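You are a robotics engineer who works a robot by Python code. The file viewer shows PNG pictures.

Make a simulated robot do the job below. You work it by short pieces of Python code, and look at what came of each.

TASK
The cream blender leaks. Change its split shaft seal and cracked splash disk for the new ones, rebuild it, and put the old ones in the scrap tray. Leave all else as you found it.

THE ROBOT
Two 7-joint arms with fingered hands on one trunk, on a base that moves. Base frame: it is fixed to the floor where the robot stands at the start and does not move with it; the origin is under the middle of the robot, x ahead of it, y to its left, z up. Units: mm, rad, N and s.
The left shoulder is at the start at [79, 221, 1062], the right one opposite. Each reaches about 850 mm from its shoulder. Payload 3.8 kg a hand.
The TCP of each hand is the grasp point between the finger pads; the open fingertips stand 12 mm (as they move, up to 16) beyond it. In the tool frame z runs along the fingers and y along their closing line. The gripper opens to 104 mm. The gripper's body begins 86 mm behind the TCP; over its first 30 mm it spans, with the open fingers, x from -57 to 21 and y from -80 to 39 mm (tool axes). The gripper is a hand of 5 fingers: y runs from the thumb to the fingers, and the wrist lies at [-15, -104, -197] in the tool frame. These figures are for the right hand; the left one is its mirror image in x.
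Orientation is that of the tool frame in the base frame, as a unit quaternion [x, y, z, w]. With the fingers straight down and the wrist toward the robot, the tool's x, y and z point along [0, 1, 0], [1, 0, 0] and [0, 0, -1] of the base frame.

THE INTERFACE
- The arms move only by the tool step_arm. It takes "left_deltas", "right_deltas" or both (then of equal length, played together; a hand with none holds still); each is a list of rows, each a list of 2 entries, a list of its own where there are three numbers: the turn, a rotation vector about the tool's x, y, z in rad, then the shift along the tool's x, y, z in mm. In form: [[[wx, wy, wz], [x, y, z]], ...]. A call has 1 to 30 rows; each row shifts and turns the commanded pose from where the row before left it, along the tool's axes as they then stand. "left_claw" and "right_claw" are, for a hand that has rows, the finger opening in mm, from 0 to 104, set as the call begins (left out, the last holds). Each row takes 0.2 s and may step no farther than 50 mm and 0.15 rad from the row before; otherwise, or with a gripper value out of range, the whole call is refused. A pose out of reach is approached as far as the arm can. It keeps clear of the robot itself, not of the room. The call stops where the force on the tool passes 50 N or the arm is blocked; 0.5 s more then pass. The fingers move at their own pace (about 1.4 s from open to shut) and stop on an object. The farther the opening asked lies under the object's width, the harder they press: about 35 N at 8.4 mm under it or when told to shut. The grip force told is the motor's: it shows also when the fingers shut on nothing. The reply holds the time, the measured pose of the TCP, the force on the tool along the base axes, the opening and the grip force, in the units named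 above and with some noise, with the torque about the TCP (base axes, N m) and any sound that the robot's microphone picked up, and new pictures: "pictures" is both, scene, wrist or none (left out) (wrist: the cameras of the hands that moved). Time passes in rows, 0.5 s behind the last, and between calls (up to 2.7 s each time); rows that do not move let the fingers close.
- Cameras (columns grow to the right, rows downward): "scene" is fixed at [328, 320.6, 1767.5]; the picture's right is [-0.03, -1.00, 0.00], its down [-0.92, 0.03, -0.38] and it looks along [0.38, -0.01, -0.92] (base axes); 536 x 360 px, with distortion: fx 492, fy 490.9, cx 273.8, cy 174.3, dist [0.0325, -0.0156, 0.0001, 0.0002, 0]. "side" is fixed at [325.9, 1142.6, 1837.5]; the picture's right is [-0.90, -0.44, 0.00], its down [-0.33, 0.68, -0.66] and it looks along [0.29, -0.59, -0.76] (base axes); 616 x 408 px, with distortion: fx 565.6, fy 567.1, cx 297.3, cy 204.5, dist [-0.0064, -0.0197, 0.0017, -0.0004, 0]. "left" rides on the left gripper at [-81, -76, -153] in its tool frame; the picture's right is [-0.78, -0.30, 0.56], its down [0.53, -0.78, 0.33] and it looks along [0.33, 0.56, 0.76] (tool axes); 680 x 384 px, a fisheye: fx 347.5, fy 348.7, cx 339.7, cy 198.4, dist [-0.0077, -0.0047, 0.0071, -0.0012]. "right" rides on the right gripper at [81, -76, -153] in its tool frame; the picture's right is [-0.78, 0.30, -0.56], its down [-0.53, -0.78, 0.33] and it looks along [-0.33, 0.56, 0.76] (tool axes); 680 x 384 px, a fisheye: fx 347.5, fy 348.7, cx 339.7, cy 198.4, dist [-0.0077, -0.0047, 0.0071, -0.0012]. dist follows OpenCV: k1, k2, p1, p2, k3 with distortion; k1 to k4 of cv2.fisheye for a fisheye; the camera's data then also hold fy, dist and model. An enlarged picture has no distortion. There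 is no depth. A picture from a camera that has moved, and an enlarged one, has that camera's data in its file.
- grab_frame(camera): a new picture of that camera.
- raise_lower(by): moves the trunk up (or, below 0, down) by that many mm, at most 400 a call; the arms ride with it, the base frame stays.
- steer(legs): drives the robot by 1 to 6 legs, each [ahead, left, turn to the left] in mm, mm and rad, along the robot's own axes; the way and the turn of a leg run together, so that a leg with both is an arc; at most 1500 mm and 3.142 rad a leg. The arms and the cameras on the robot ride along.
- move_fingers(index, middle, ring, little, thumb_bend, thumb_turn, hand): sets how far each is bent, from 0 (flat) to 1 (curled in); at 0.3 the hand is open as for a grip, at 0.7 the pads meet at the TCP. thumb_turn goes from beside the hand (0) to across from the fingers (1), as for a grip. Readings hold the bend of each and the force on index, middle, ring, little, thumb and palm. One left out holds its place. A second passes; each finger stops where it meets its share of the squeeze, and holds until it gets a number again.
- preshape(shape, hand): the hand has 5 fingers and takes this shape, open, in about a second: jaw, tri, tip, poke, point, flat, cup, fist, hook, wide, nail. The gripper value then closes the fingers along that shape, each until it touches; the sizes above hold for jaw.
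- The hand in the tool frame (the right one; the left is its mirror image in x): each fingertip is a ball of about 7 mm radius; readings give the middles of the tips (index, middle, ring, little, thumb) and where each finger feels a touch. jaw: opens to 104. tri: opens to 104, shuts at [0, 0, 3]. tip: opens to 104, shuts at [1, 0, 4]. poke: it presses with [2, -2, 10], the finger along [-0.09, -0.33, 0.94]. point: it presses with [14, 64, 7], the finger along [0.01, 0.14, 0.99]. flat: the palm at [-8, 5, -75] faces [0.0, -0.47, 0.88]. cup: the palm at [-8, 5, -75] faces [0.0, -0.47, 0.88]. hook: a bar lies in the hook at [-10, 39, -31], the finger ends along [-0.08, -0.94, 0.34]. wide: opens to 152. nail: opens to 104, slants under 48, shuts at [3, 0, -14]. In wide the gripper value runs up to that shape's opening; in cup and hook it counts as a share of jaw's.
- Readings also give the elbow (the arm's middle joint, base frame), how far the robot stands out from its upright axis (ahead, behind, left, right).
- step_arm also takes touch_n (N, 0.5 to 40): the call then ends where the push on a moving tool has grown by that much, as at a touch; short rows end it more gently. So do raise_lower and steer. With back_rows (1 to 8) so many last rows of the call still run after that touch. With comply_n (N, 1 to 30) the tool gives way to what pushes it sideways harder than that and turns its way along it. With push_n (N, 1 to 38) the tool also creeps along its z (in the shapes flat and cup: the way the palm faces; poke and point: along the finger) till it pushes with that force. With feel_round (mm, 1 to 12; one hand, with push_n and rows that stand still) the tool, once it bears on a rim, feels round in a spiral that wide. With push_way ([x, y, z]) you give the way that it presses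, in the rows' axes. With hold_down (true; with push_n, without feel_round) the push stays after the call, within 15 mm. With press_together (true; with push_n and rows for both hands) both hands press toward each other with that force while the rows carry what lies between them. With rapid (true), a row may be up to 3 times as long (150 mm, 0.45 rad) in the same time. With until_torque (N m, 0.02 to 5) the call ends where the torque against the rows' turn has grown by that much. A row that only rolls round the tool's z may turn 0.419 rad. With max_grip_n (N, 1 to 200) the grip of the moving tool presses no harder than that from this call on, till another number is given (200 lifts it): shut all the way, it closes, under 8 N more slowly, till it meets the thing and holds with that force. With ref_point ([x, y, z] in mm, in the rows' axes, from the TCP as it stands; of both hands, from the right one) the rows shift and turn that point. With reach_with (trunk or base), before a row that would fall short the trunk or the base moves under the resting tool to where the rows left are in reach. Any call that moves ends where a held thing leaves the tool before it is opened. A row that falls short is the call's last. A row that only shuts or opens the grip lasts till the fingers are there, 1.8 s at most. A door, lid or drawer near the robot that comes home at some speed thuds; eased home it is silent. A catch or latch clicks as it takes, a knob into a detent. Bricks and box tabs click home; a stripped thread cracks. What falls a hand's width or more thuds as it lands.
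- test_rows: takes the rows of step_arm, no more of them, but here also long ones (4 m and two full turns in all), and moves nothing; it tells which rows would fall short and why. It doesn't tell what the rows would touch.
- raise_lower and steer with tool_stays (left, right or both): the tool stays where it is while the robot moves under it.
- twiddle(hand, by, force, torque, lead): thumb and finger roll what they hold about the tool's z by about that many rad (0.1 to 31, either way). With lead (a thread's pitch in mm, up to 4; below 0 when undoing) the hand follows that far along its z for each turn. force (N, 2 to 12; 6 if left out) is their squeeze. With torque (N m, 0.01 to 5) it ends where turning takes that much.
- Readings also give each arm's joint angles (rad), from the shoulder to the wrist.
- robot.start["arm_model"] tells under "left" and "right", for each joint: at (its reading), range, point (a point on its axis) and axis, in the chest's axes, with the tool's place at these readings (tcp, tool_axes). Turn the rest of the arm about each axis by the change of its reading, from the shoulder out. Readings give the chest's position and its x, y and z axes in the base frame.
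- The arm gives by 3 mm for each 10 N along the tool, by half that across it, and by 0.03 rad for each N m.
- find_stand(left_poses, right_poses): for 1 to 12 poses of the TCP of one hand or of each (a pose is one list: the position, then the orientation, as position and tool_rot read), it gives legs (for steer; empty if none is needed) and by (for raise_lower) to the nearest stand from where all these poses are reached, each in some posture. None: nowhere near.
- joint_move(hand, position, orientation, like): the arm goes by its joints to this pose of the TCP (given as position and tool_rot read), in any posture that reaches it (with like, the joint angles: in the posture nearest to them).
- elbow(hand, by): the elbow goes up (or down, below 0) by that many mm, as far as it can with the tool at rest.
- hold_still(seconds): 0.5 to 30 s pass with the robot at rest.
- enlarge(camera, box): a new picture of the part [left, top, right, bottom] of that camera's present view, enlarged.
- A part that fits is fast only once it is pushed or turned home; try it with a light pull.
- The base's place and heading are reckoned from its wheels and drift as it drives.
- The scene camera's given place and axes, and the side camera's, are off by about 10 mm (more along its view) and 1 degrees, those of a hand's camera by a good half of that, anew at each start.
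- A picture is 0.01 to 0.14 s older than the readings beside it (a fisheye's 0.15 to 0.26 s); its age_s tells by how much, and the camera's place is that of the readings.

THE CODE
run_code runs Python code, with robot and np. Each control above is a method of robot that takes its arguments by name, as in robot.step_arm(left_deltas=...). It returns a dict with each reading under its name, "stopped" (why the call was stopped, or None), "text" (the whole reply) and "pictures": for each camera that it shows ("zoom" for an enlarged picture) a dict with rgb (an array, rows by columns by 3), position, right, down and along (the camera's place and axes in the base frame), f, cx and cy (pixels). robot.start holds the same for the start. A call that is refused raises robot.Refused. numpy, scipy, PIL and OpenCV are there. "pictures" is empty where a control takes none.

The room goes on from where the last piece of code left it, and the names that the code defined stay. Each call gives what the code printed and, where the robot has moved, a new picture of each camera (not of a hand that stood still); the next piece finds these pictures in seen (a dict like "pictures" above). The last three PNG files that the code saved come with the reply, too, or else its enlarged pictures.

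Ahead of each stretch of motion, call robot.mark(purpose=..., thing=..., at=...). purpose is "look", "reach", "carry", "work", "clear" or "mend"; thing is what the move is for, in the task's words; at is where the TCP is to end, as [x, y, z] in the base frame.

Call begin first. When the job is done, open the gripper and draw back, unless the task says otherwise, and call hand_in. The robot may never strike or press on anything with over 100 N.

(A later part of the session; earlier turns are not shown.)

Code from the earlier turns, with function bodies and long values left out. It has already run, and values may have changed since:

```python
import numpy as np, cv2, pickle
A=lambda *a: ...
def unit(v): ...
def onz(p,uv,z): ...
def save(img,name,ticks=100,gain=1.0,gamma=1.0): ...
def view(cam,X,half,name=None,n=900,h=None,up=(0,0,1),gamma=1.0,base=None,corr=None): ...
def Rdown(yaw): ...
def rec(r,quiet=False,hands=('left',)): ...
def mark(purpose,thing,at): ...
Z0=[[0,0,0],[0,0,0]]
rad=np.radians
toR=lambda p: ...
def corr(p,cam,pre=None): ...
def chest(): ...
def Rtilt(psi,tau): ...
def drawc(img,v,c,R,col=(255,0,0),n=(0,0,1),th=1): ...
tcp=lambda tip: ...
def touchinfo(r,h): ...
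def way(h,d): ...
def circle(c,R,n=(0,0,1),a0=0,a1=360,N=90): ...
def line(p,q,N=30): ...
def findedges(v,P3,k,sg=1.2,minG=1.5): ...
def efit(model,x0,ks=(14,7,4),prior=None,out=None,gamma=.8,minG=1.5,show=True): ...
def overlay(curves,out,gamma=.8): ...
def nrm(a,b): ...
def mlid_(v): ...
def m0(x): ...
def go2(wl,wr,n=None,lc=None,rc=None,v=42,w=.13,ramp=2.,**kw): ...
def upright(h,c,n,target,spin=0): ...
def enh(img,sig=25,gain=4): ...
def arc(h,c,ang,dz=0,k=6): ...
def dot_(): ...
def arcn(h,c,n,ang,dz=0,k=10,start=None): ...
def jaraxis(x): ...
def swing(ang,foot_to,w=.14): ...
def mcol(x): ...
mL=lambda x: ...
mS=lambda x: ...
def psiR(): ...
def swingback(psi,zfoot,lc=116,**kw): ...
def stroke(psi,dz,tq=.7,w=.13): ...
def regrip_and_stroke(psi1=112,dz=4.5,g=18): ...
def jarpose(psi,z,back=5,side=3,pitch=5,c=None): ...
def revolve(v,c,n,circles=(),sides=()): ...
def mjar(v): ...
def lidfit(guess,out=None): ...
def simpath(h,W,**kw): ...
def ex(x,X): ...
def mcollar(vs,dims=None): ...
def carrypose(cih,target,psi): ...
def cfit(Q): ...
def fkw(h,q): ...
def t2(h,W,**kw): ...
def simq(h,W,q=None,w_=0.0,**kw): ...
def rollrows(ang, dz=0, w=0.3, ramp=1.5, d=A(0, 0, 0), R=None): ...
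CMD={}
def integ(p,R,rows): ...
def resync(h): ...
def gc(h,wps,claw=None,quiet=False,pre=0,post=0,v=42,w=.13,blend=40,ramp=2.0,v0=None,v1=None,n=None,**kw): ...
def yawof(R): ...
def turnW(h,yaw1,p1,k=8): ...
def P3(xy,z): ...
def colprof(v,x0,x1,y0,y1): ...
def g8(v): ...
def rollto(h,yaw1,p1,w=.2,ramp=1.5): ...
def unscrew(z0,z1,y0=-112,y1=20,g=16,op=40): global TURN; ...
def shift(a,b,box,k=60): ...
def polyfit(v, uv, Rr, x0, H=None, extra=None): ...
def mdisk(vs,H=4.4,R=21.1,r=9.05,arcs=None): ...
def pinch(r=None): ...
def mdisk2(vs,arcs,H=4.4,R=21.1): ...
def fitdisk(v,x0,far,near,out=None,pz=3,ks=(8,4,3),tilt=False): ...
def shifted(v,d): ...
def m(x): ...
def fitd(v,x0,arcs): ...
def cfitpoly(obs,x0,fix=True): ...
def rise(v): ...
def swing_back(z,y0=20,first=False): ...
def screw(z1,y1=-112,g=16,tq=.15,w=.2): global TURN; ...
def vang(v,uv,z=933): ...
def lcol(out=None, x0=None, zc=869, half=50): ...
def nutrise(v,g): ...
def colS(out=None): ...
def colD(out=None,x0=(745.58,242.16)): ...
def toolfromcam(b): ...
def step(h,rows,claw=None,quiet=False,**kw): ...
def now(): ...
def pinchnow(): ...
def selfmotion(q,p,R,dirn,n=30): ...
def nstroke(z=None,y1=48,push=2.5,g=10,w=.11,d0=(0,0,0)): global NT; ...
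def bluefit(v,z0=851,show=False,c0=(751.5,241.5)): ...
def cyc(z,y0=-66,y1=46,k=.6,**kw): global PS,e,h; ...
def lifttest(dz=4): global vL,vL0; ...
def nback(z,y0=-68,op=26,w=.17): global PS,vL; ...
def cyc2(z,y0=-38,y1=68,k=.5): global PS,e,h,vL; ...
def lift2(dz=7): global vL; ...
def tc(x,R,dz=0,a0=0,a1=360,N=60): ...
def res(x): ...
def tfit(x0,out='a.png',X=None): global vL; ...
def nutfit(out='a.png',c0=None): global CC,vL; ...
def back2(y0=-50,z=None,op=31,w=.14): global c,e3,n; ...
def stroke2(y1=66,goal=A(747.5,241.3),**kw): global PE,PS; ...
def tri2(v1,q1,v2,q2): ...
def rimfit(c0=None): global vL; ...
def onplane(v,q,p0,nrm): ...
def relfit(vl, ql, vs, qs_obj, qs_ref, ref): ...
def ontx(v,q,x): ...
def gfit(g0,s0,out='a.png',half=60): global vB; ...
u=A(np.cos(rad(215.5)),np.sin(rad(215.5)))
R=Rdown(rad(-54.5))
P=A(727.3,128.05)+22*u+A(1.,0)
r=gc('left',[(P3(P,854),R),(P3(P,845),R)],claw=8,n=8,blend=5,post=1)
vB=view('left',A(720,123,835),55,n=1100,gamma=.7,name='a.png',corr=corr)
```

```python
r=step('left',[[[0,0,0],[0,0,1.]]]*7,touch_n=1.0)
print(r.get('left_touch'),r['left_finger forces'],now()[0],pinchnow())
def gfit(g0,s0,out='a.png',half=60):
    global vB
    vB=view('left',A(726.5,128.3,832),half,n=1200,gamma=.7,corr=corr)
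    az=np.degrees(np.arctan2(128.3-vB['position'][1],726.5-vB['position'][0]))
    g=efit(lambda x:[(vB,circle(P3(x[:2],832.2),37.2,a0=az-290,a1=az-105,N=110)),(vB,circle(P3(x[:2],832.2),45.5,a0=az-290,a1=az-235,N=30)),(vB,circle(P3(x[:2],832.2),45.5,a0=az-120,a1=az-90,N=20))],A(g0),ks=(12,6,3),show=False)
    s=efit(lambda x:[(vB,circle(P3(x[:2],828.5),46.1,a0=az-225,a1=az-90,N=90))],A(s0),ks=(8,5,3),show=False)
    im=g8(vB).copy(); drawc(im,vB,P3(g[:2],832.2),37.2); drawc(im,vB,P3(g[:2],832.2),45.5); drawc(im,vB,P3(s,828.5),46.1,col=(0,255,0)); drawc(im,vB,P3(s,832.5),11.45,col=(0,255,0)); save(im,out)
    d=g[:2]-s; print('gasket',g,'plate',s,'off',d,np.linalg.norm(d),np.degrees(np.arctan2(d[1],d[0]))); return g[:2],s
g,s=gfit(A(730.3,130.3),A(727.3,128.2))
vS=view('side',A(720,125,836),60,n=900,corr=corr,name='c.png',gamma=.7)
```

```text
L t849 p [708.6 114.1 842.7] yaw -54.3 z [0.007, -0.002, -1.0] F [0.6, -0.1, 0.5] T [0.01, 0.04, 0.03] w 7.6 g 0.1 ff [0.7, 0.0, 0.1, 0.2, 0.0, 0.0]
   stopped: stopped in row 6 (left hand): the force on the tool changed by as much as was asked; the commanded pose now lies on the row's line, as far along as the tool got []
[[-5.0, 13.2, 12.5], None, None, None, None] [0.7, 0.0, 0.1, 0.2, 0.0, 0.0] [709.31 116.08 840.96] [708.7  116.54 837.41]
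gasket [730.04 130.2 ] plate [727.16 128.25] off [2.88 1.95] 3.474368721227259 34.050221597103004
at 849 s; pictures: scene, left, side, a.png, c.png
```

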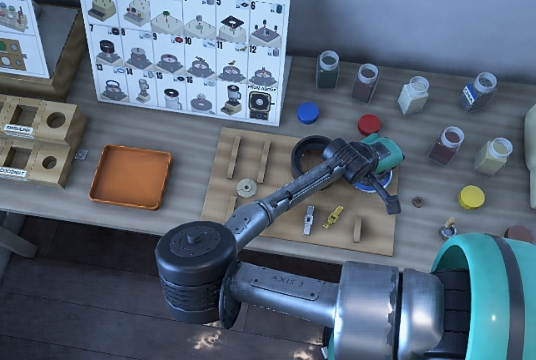

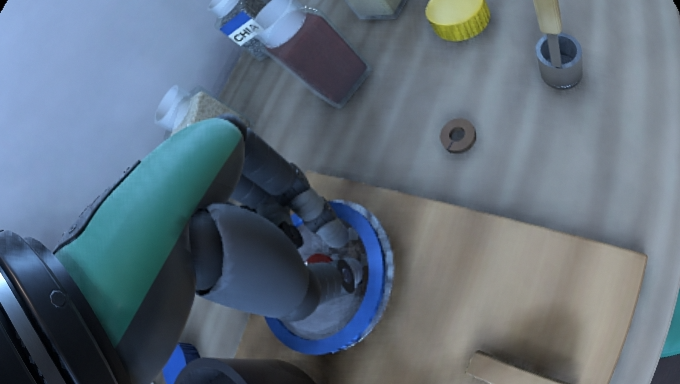

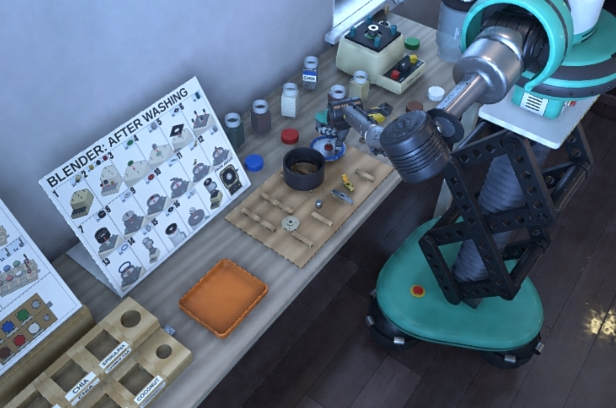

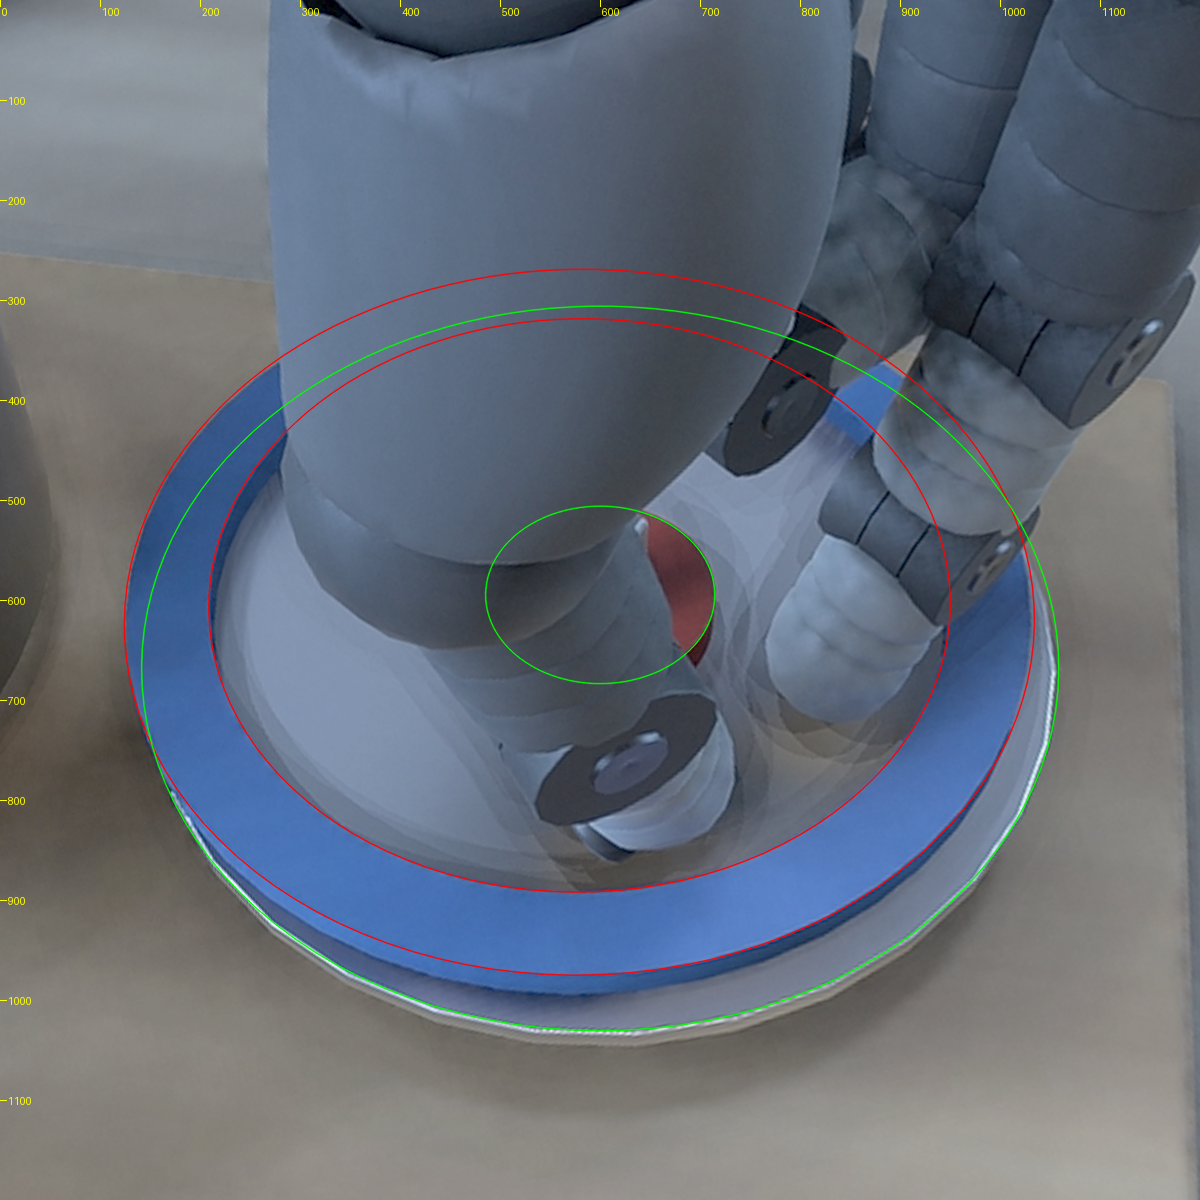

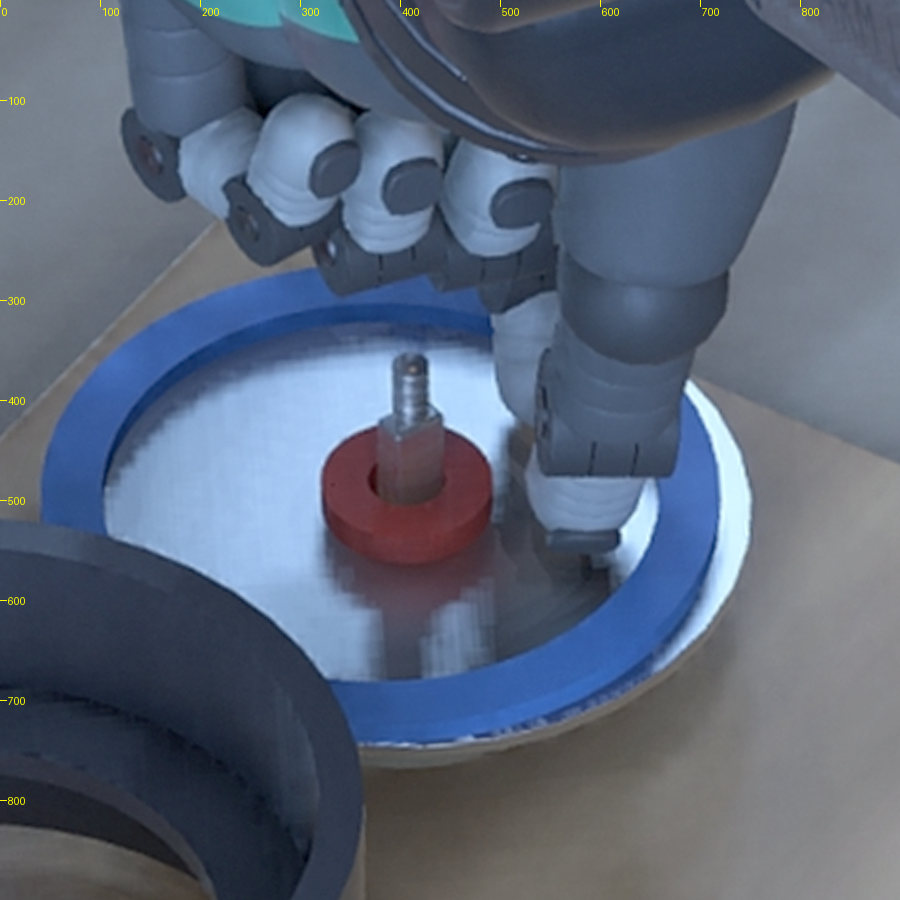

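```python
r=step('left',[[[0,0,0],[-.5,0,-.6]]]+[[[0,0,0],[-1.1,0,0]]]*4+[Z0])
print(r.get('left_touch'),r['left_finger forces'],now()[0],pinchnow())
g,s=gfit(A(728.8,129.2),A(727.2,128.2))
vS=view('side',A(720,125,836),60,n=900,corr=corr,name='c.png',gamma=.7)
```

```text
L t851 p [704.8 110.8 843.1] yaw -54.3 z [0.009, -0.001, -1.0] F [-0.2, 0.2, 0.7] T [0.0, 0.04, -0.03] w 6.5 g 0.0 ff [0.2, 0.0, 0.0, 0.0, 0.1, 0.0]
None [0.2, 0.0, 0.0, 0.0, 0.1, 0.0] [704.35 112.54 842.69] [703.73 112.99 839.13]
gasket [728.58 129.37] plate [727.58 127.16] off [1.   2.21] 2.423274804396059 65.71804049408009
at 851 s; pictures: scene, left, side, a.png, c.png
```

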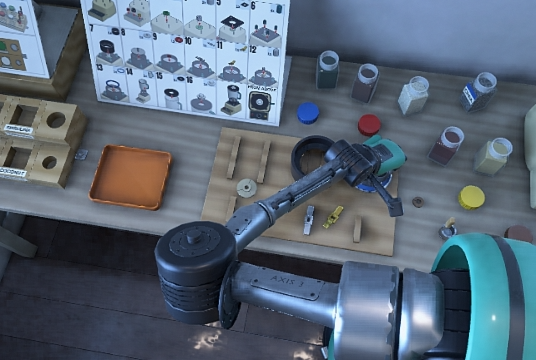

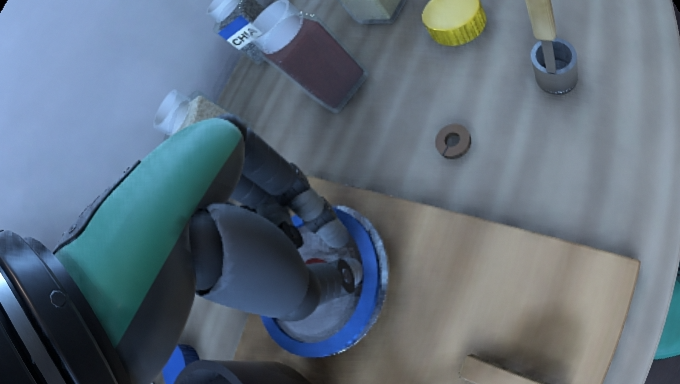

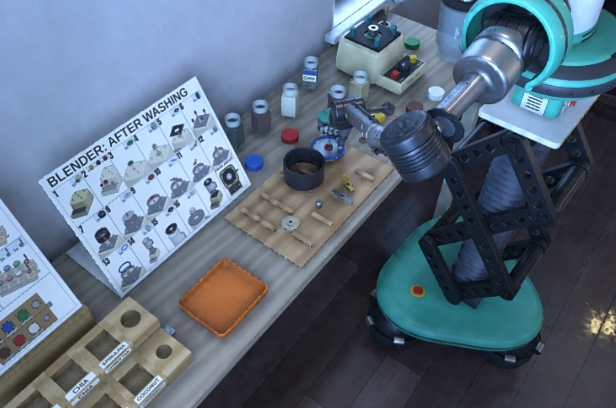

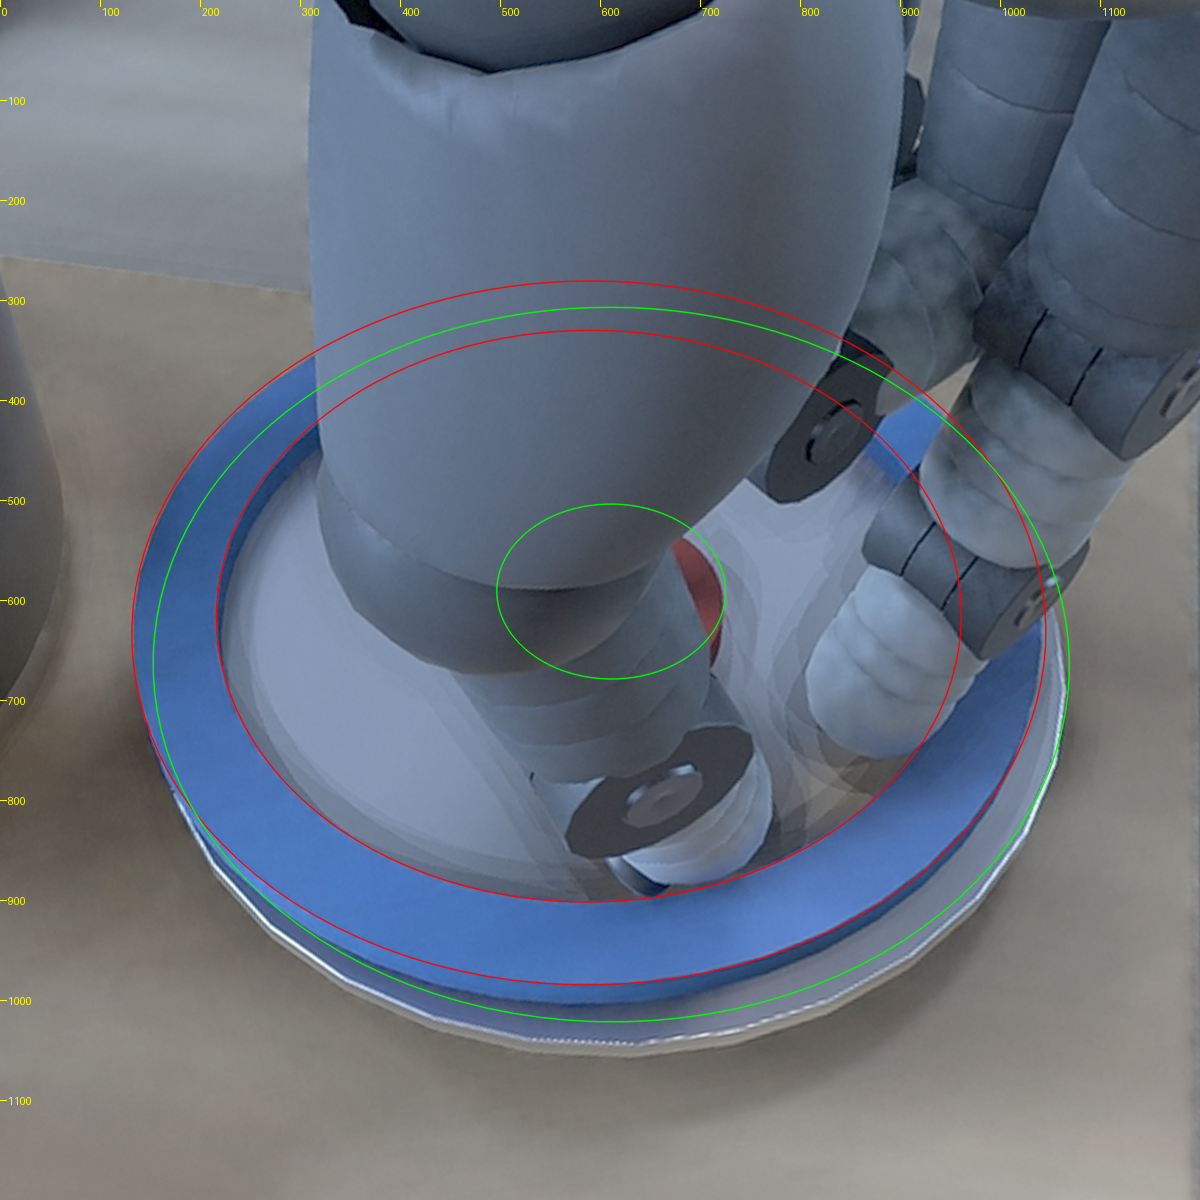

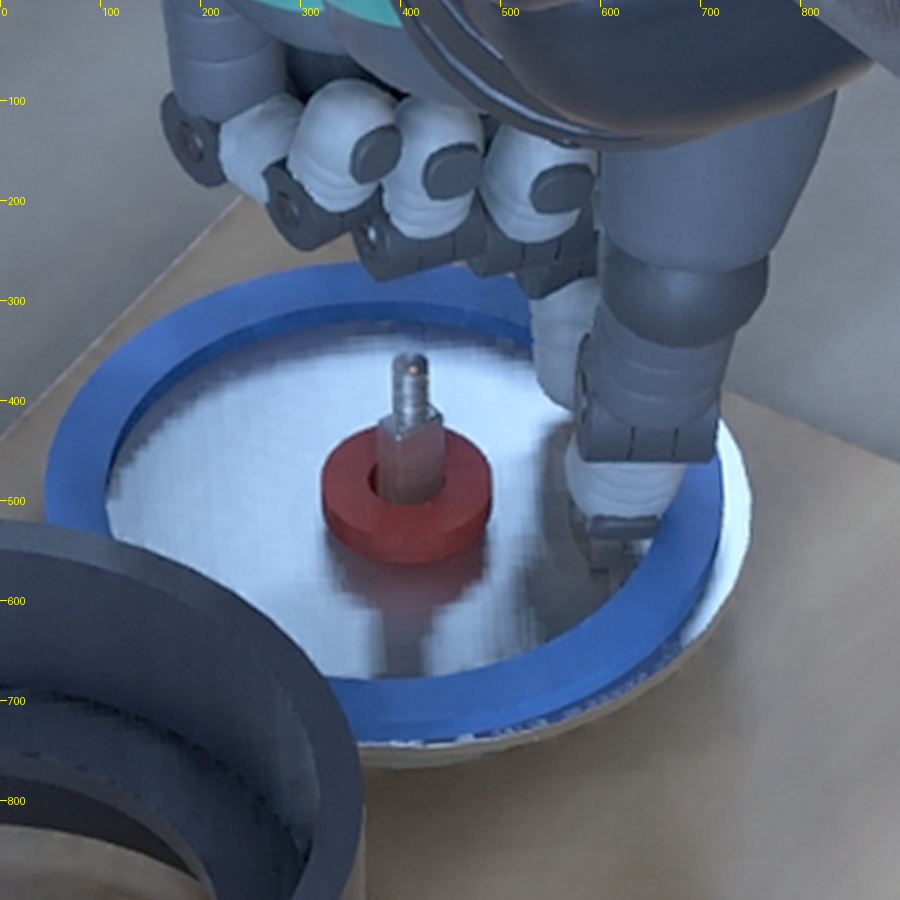

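```python
r=step('left',[[[0,0,0],[-.3,0,.7]]]+[[[0,0,0],[-.95,0,0]]]*3+[Z0])
print(r.get('left_touch'),r['left_finger forces'],now()[0],pinchnow())
g,s=gfit(A(727,128),A(726.5,128.2))
vS=view('side',A(720,125,836),60,n=900,corr=corr,name='c.png',gamma=.7)
```

```text
L t852 p [703.1 110.8 842.7] yaw -54.1 z [0.009, -0.001, -1.0] F [-0.3, 0.6, 0.4] T [-0.03, -0.03, 0.01] w 6.5 g 0.0 ff [0.4, 0.1, 0.0, 0.0, 0.3, 0.1]
[[-5.2, 14.8, 9.5], None, None, None, None] [0.4, 0.1, 0.0, 0.0, 0.3, 0.1] [702.83 111.63 841.04] [702.21 112.09 837.48]
gasket [727.01 128.19] plate [726.78 128.52] off [ 0.23 -0.32] 0.39339619869647535 -54.85055689625382
at 852 s; pictures: scene, side, a.png, c.png
```

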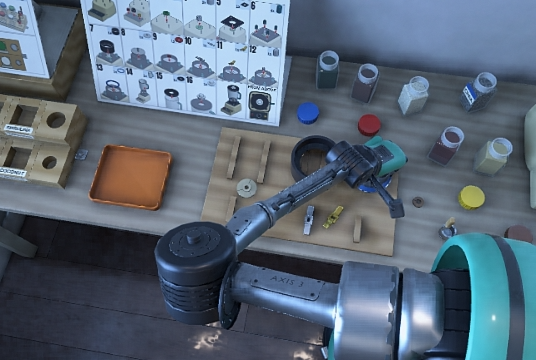

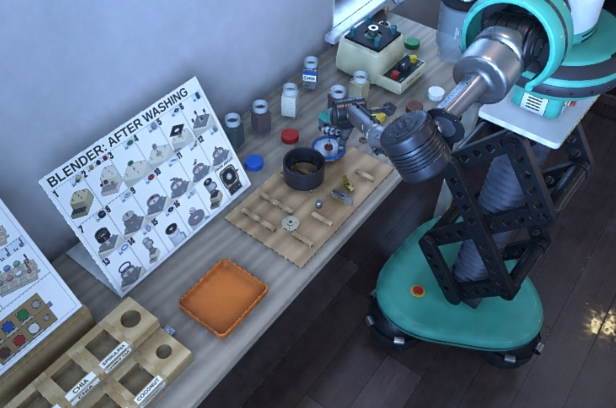

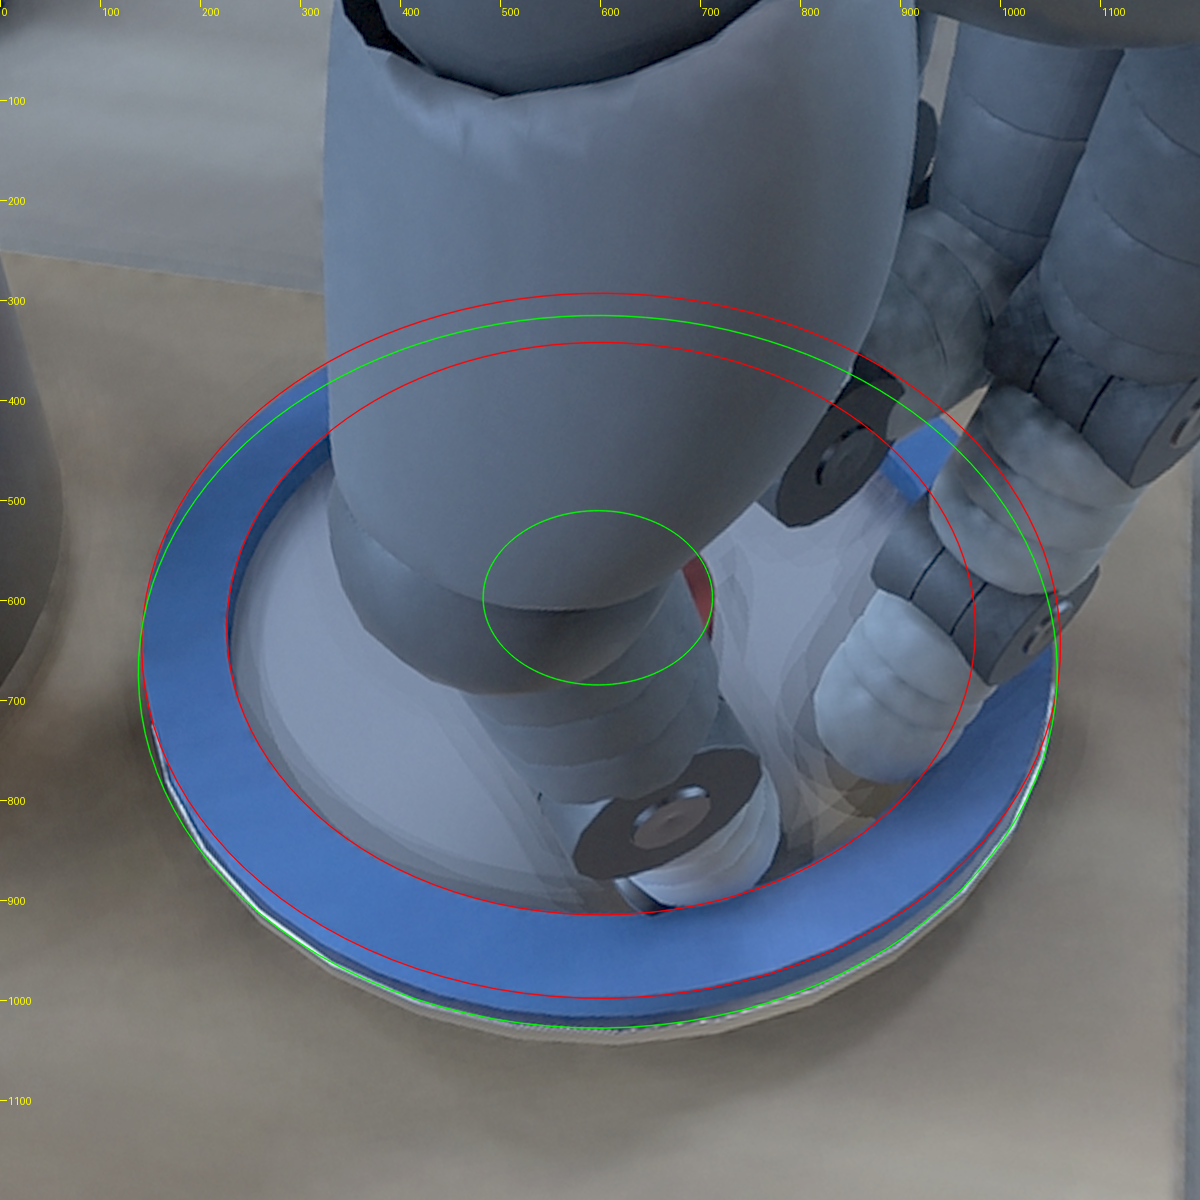

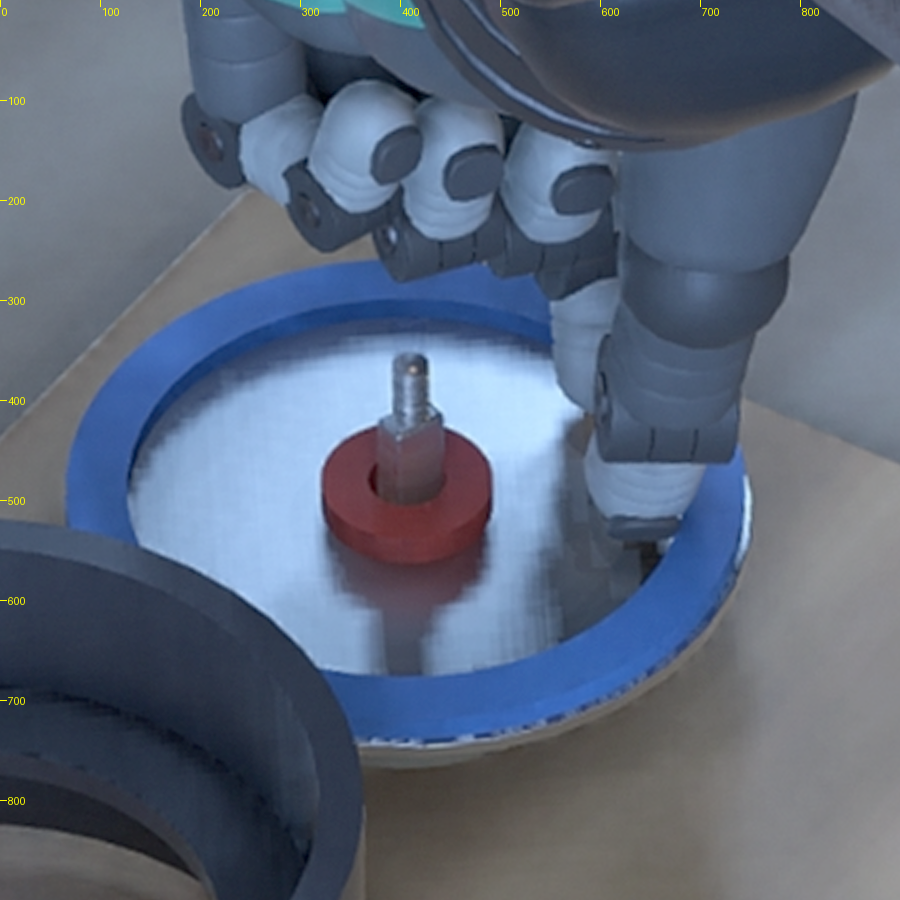

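```python
mark('reach','silver blade',[628.2,262.1,825.5])
R0=CMD['left'][1]; p0=CMD['left'][0]
r=step('left',[[[0,0,0],[1.2,0,-1.5]],[[0,0,0],[0,0,-5]]],quiet=True)
W=[(A(698,120,862),Rdown(rad(-57))),(A(636,238,858),Rdown(rad(-95))),(A(628.2,262.1,837),Rdown(rad(-101)))]
print(t2('left',W))
r=gc('left',W,claw=28,v=28,w=.13,blend=22,post=1)
print(r['left_fingertips'],pinchnow())
vB=view('left',A(628,262,826),42,n=1100,gamma=.7,name='a.png',corr=corr)
vC=view('scene',A(627,262,826),45,n=1000,corr=corr,name='b.png',gamma=.8)
```

```text
(9, 'every row is in reach')
L t855 p [629.  264.2 836.5] yaw -101.0 z [-0.006, 0.003, -1.0] F [0.0, 0.4, -0.6] T [-0.01, 0.02, -0.01] w 24.7 g 0.0 ff [0.0, 0.0, 0.1, 0.0, 0.1, 0.1]
[[0.2, 21.8, 3.7], [9.2, -2.9, -47.9], [25.0, -7.4, -54.4], [36.0, -8.1, -62.1], [-0.6, -21.4, 2.8]] [630.38 264.47 833.58]
at 855 s; pictures: scene, left, side, a.png, b.png
```

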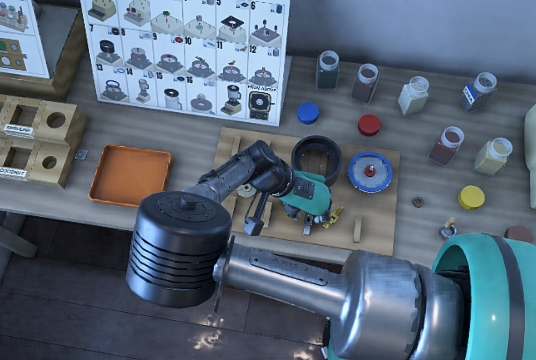

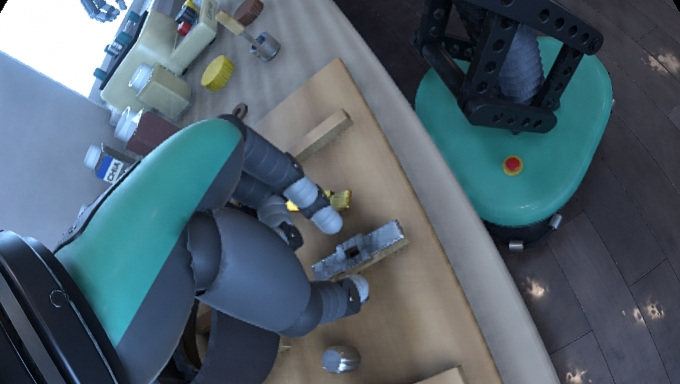

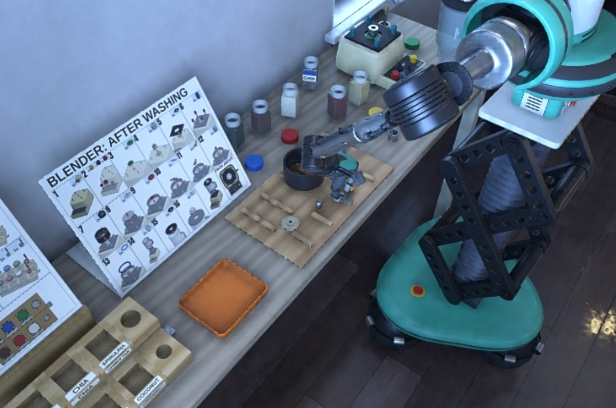

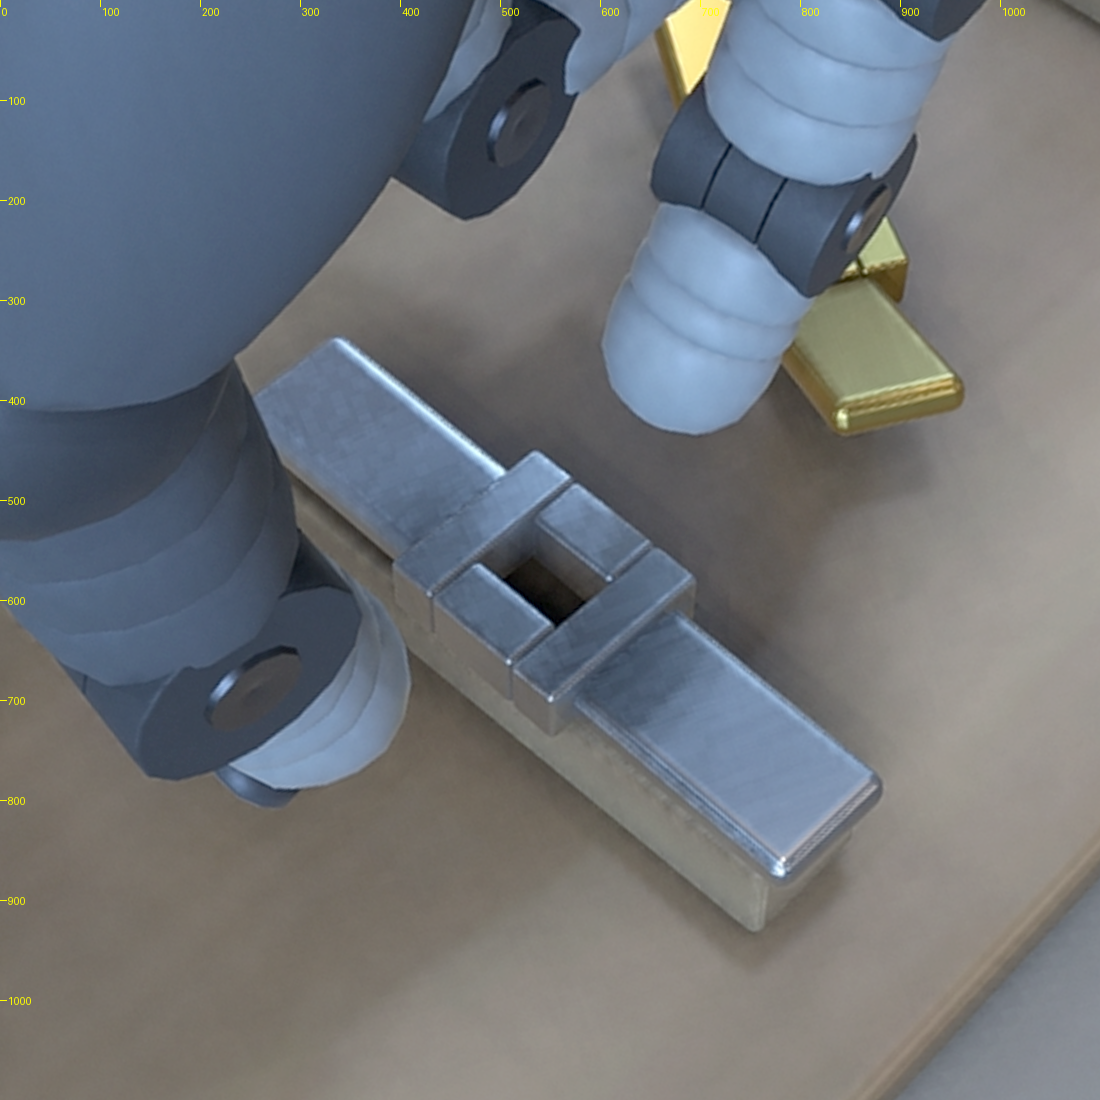

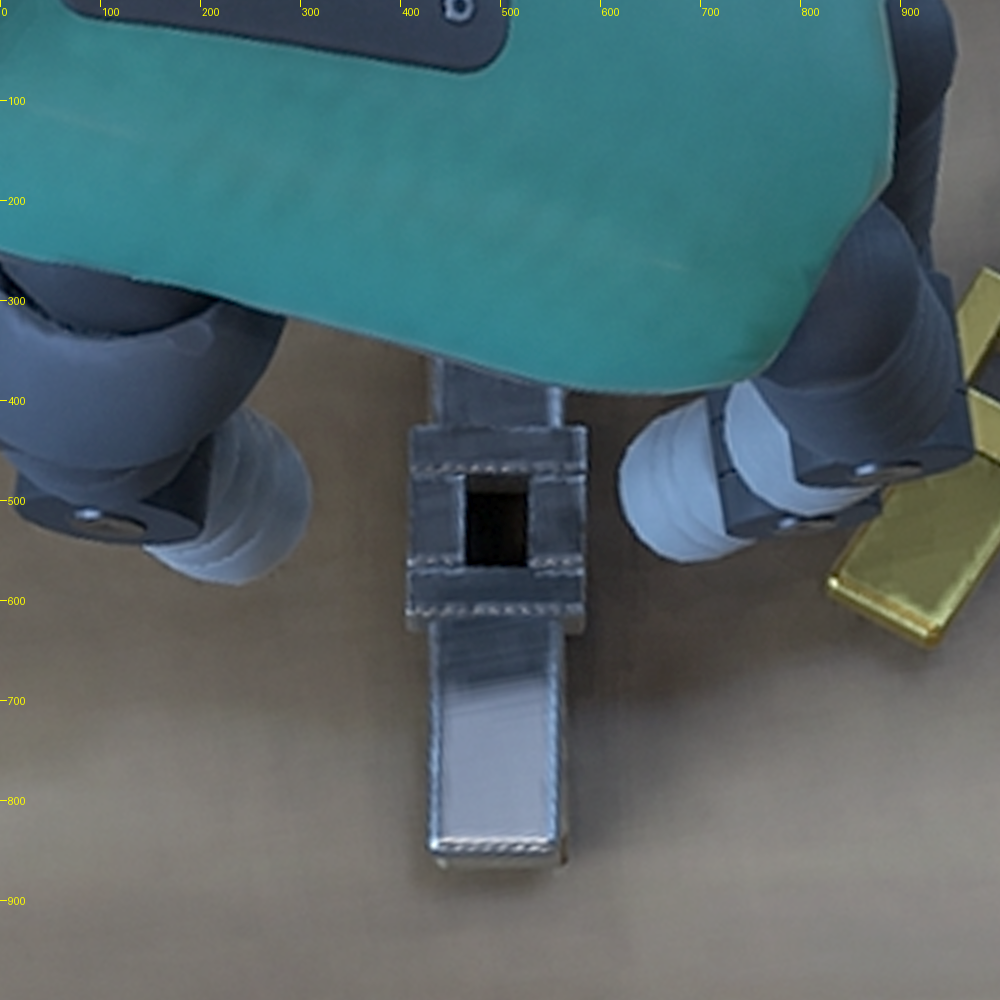

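```python
p,Rn=now(); pn=pinchnow()
Q=onz(vB,A([[535,450],[695,578],[553,700],[393,565.]]),823.8); c=Q.mean(0); print(c,Rn.T@(c-pn),[np.linalg.norm(Q[i]-Q[i-1]).round(1) for i in range(4)])
d=(Q[0]-Q[1])+(Q[3]-Q[2]); print(np.degrees(np.arctan2(d[1],d[0])))
Q2=onz(vB,A([[341,338],[878,778.]]),822.5); d=Q2[0]-Q2[1]; print(np.degrees(np.arctan2(d[1],d[0])))
a=onz(vC,A([[497,518.]]),823.8)[0]; b=onz(vC,A([[(235+695)/2,(505+485)/2]]),pn[2])[0]; print(a,b,Rn.T@(a-b))
Q2=onz(vC,A([[498,370],[494,845.]]),822.5); d=Q2[0]-Q2[1]; print(np.degrees(np.arctan2(d[1],d[0])))
print(p,CMD['left'][0])
```

```text
[628.11 262.66 823.8 ] [-1.84  2.22  9.78] [np.float64(15.5), np.float64(17.4), np.float64(15.5), np.float64(17.3)]
-12.605933682039002
-13.066993556867349
[626.03 262.45 823.8 ] [625.7  265.44 833.58] [0.93 2.9  9.77]
-12.90543543286241
[630.62 264.62 836.83] [628.2 262.1 837. ]
at 855 s; pictures: none, as the robot has not moved
```

```python
T=p+A(r['left_fingertips'])@Rn.T
im=g8(vB).copy()
for t in T[[0,4]]: drawc(im,vB,t,7,n=unit(t-vB['position']),col=(255,255,0))
save(im,'a.png')
im=g8(vC).copy()
for t in T[[0,4]]:
    t=t+A(-2.5,1,0); drawc(im,vC,t,7,n=unit(t-vC['position']),col=(255,255,0))
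save(im,'b.png')
print(tri2(vB,(692,345),vC,(696,484)),T[0]); print(tri2(vB,(310,690),vC,(233,503)),T[4]); print(tri2(vB,(544,572),vC,(497,518)))
```

```text
(array([623.85, 245.27, 834.49]), np.float64(3.598766138647273)) [626.68 243.19 833.09]
(array([630.45, 286.27, 835.69]), np.float64(3.3099796612517234)) [634.07 285.75 834.07]
(array([627.21, 262.48, 823.25]), np.float64(1.9476677553195))
at 855 s; pictures: a.png, b.png
```

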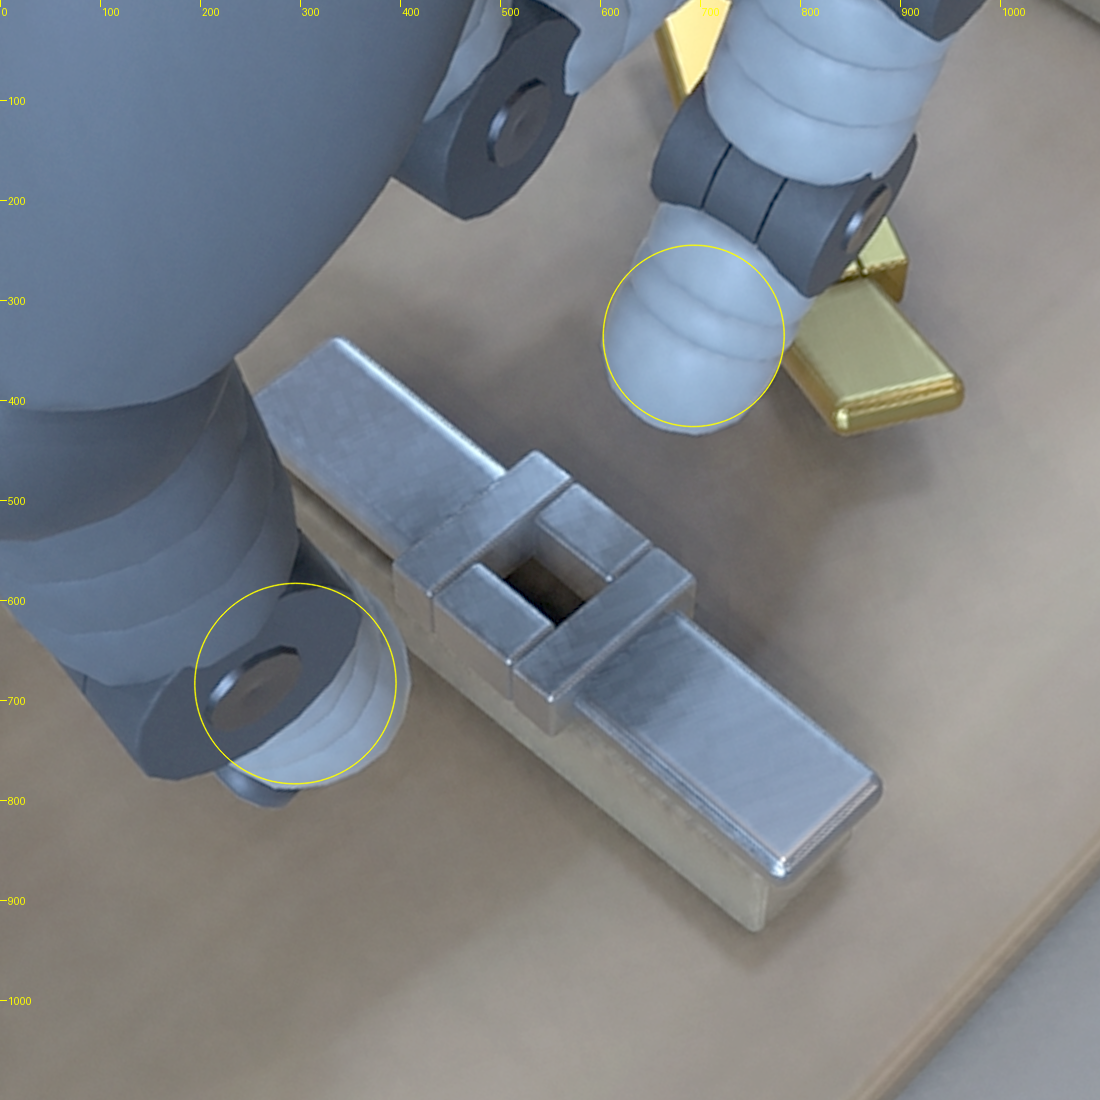

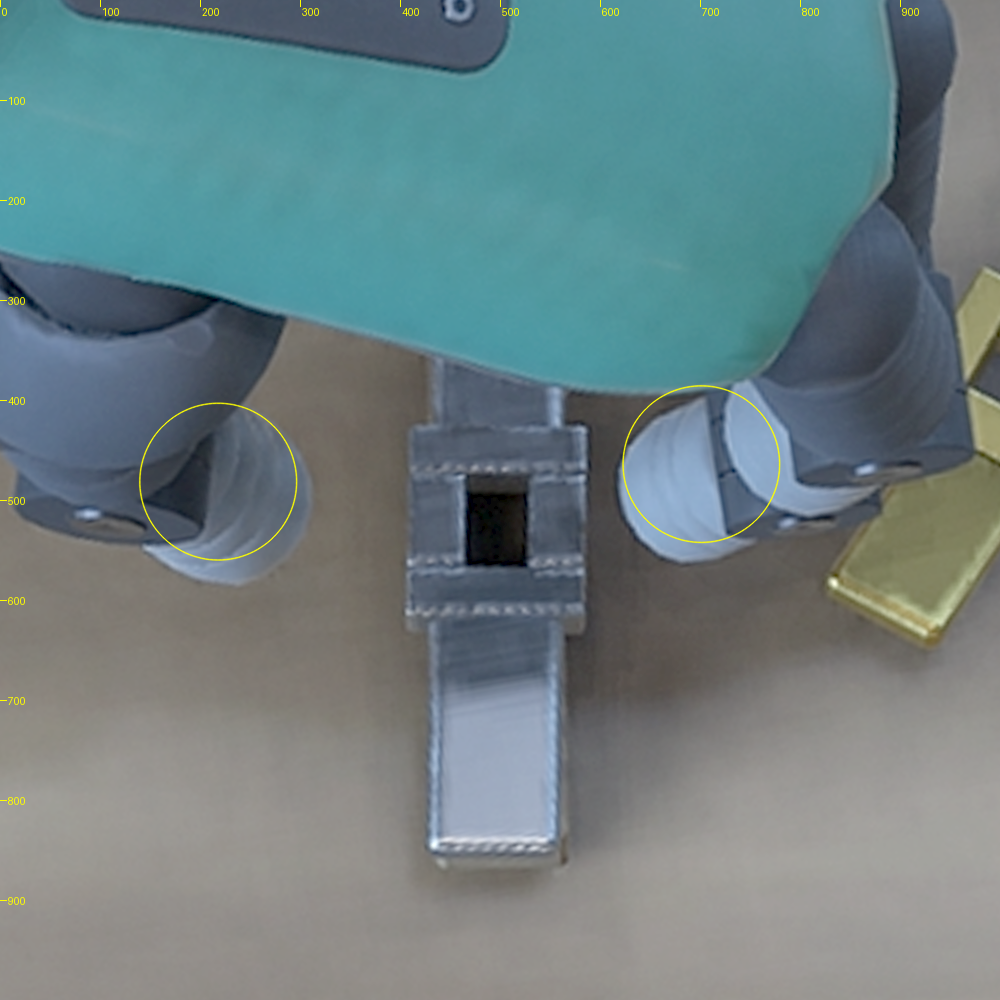

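```python
p0,R0=CMD['left']; R=Rdown(rad(-102.8))
tgt=p0+R0@A(-.4,2.6,12.8)
r=gc('left',[(P3(tgt,p0[2]-5),R),(tgt,R)],n=5,blend=3,post=1,touch_n=2)
print(r['left_fingertips'],pinchnow())
vB=view('left',A(628,262,823),32,n=1000,gamma=.7,name='a.png',corr=corr)
vC=view('scene',A(627,262,823),38,n=900,corr=corr,name='b.png',gamma=.8)
vS=view('side',A(627,262,823),45,n=900,corr=corr,name='c.png',gamma=.7)
```

```text
L t856 p [627.7 260.8 823.7] yaw -103.0 z [-0.004, 0.004, -1.0] F [-0.8, 0.0, 0.4] T [0.04, -0.01, 0.03] w 24.7 g 0.1 ff [0.0, 0.0, 0.1, 0.0, 0.1, 0.1]
[[0.2, 21.8, 3.7], [9.2, -2.9, -47.9], [25.0, -7.4, -54.4], [36.0, -8.1, -62.1], [-0.6, -21.4, 2.8]] [629.22 260.55 822.  ]
at 857 s; pictures: scene, left, side, a.png, b.png, c.png
```

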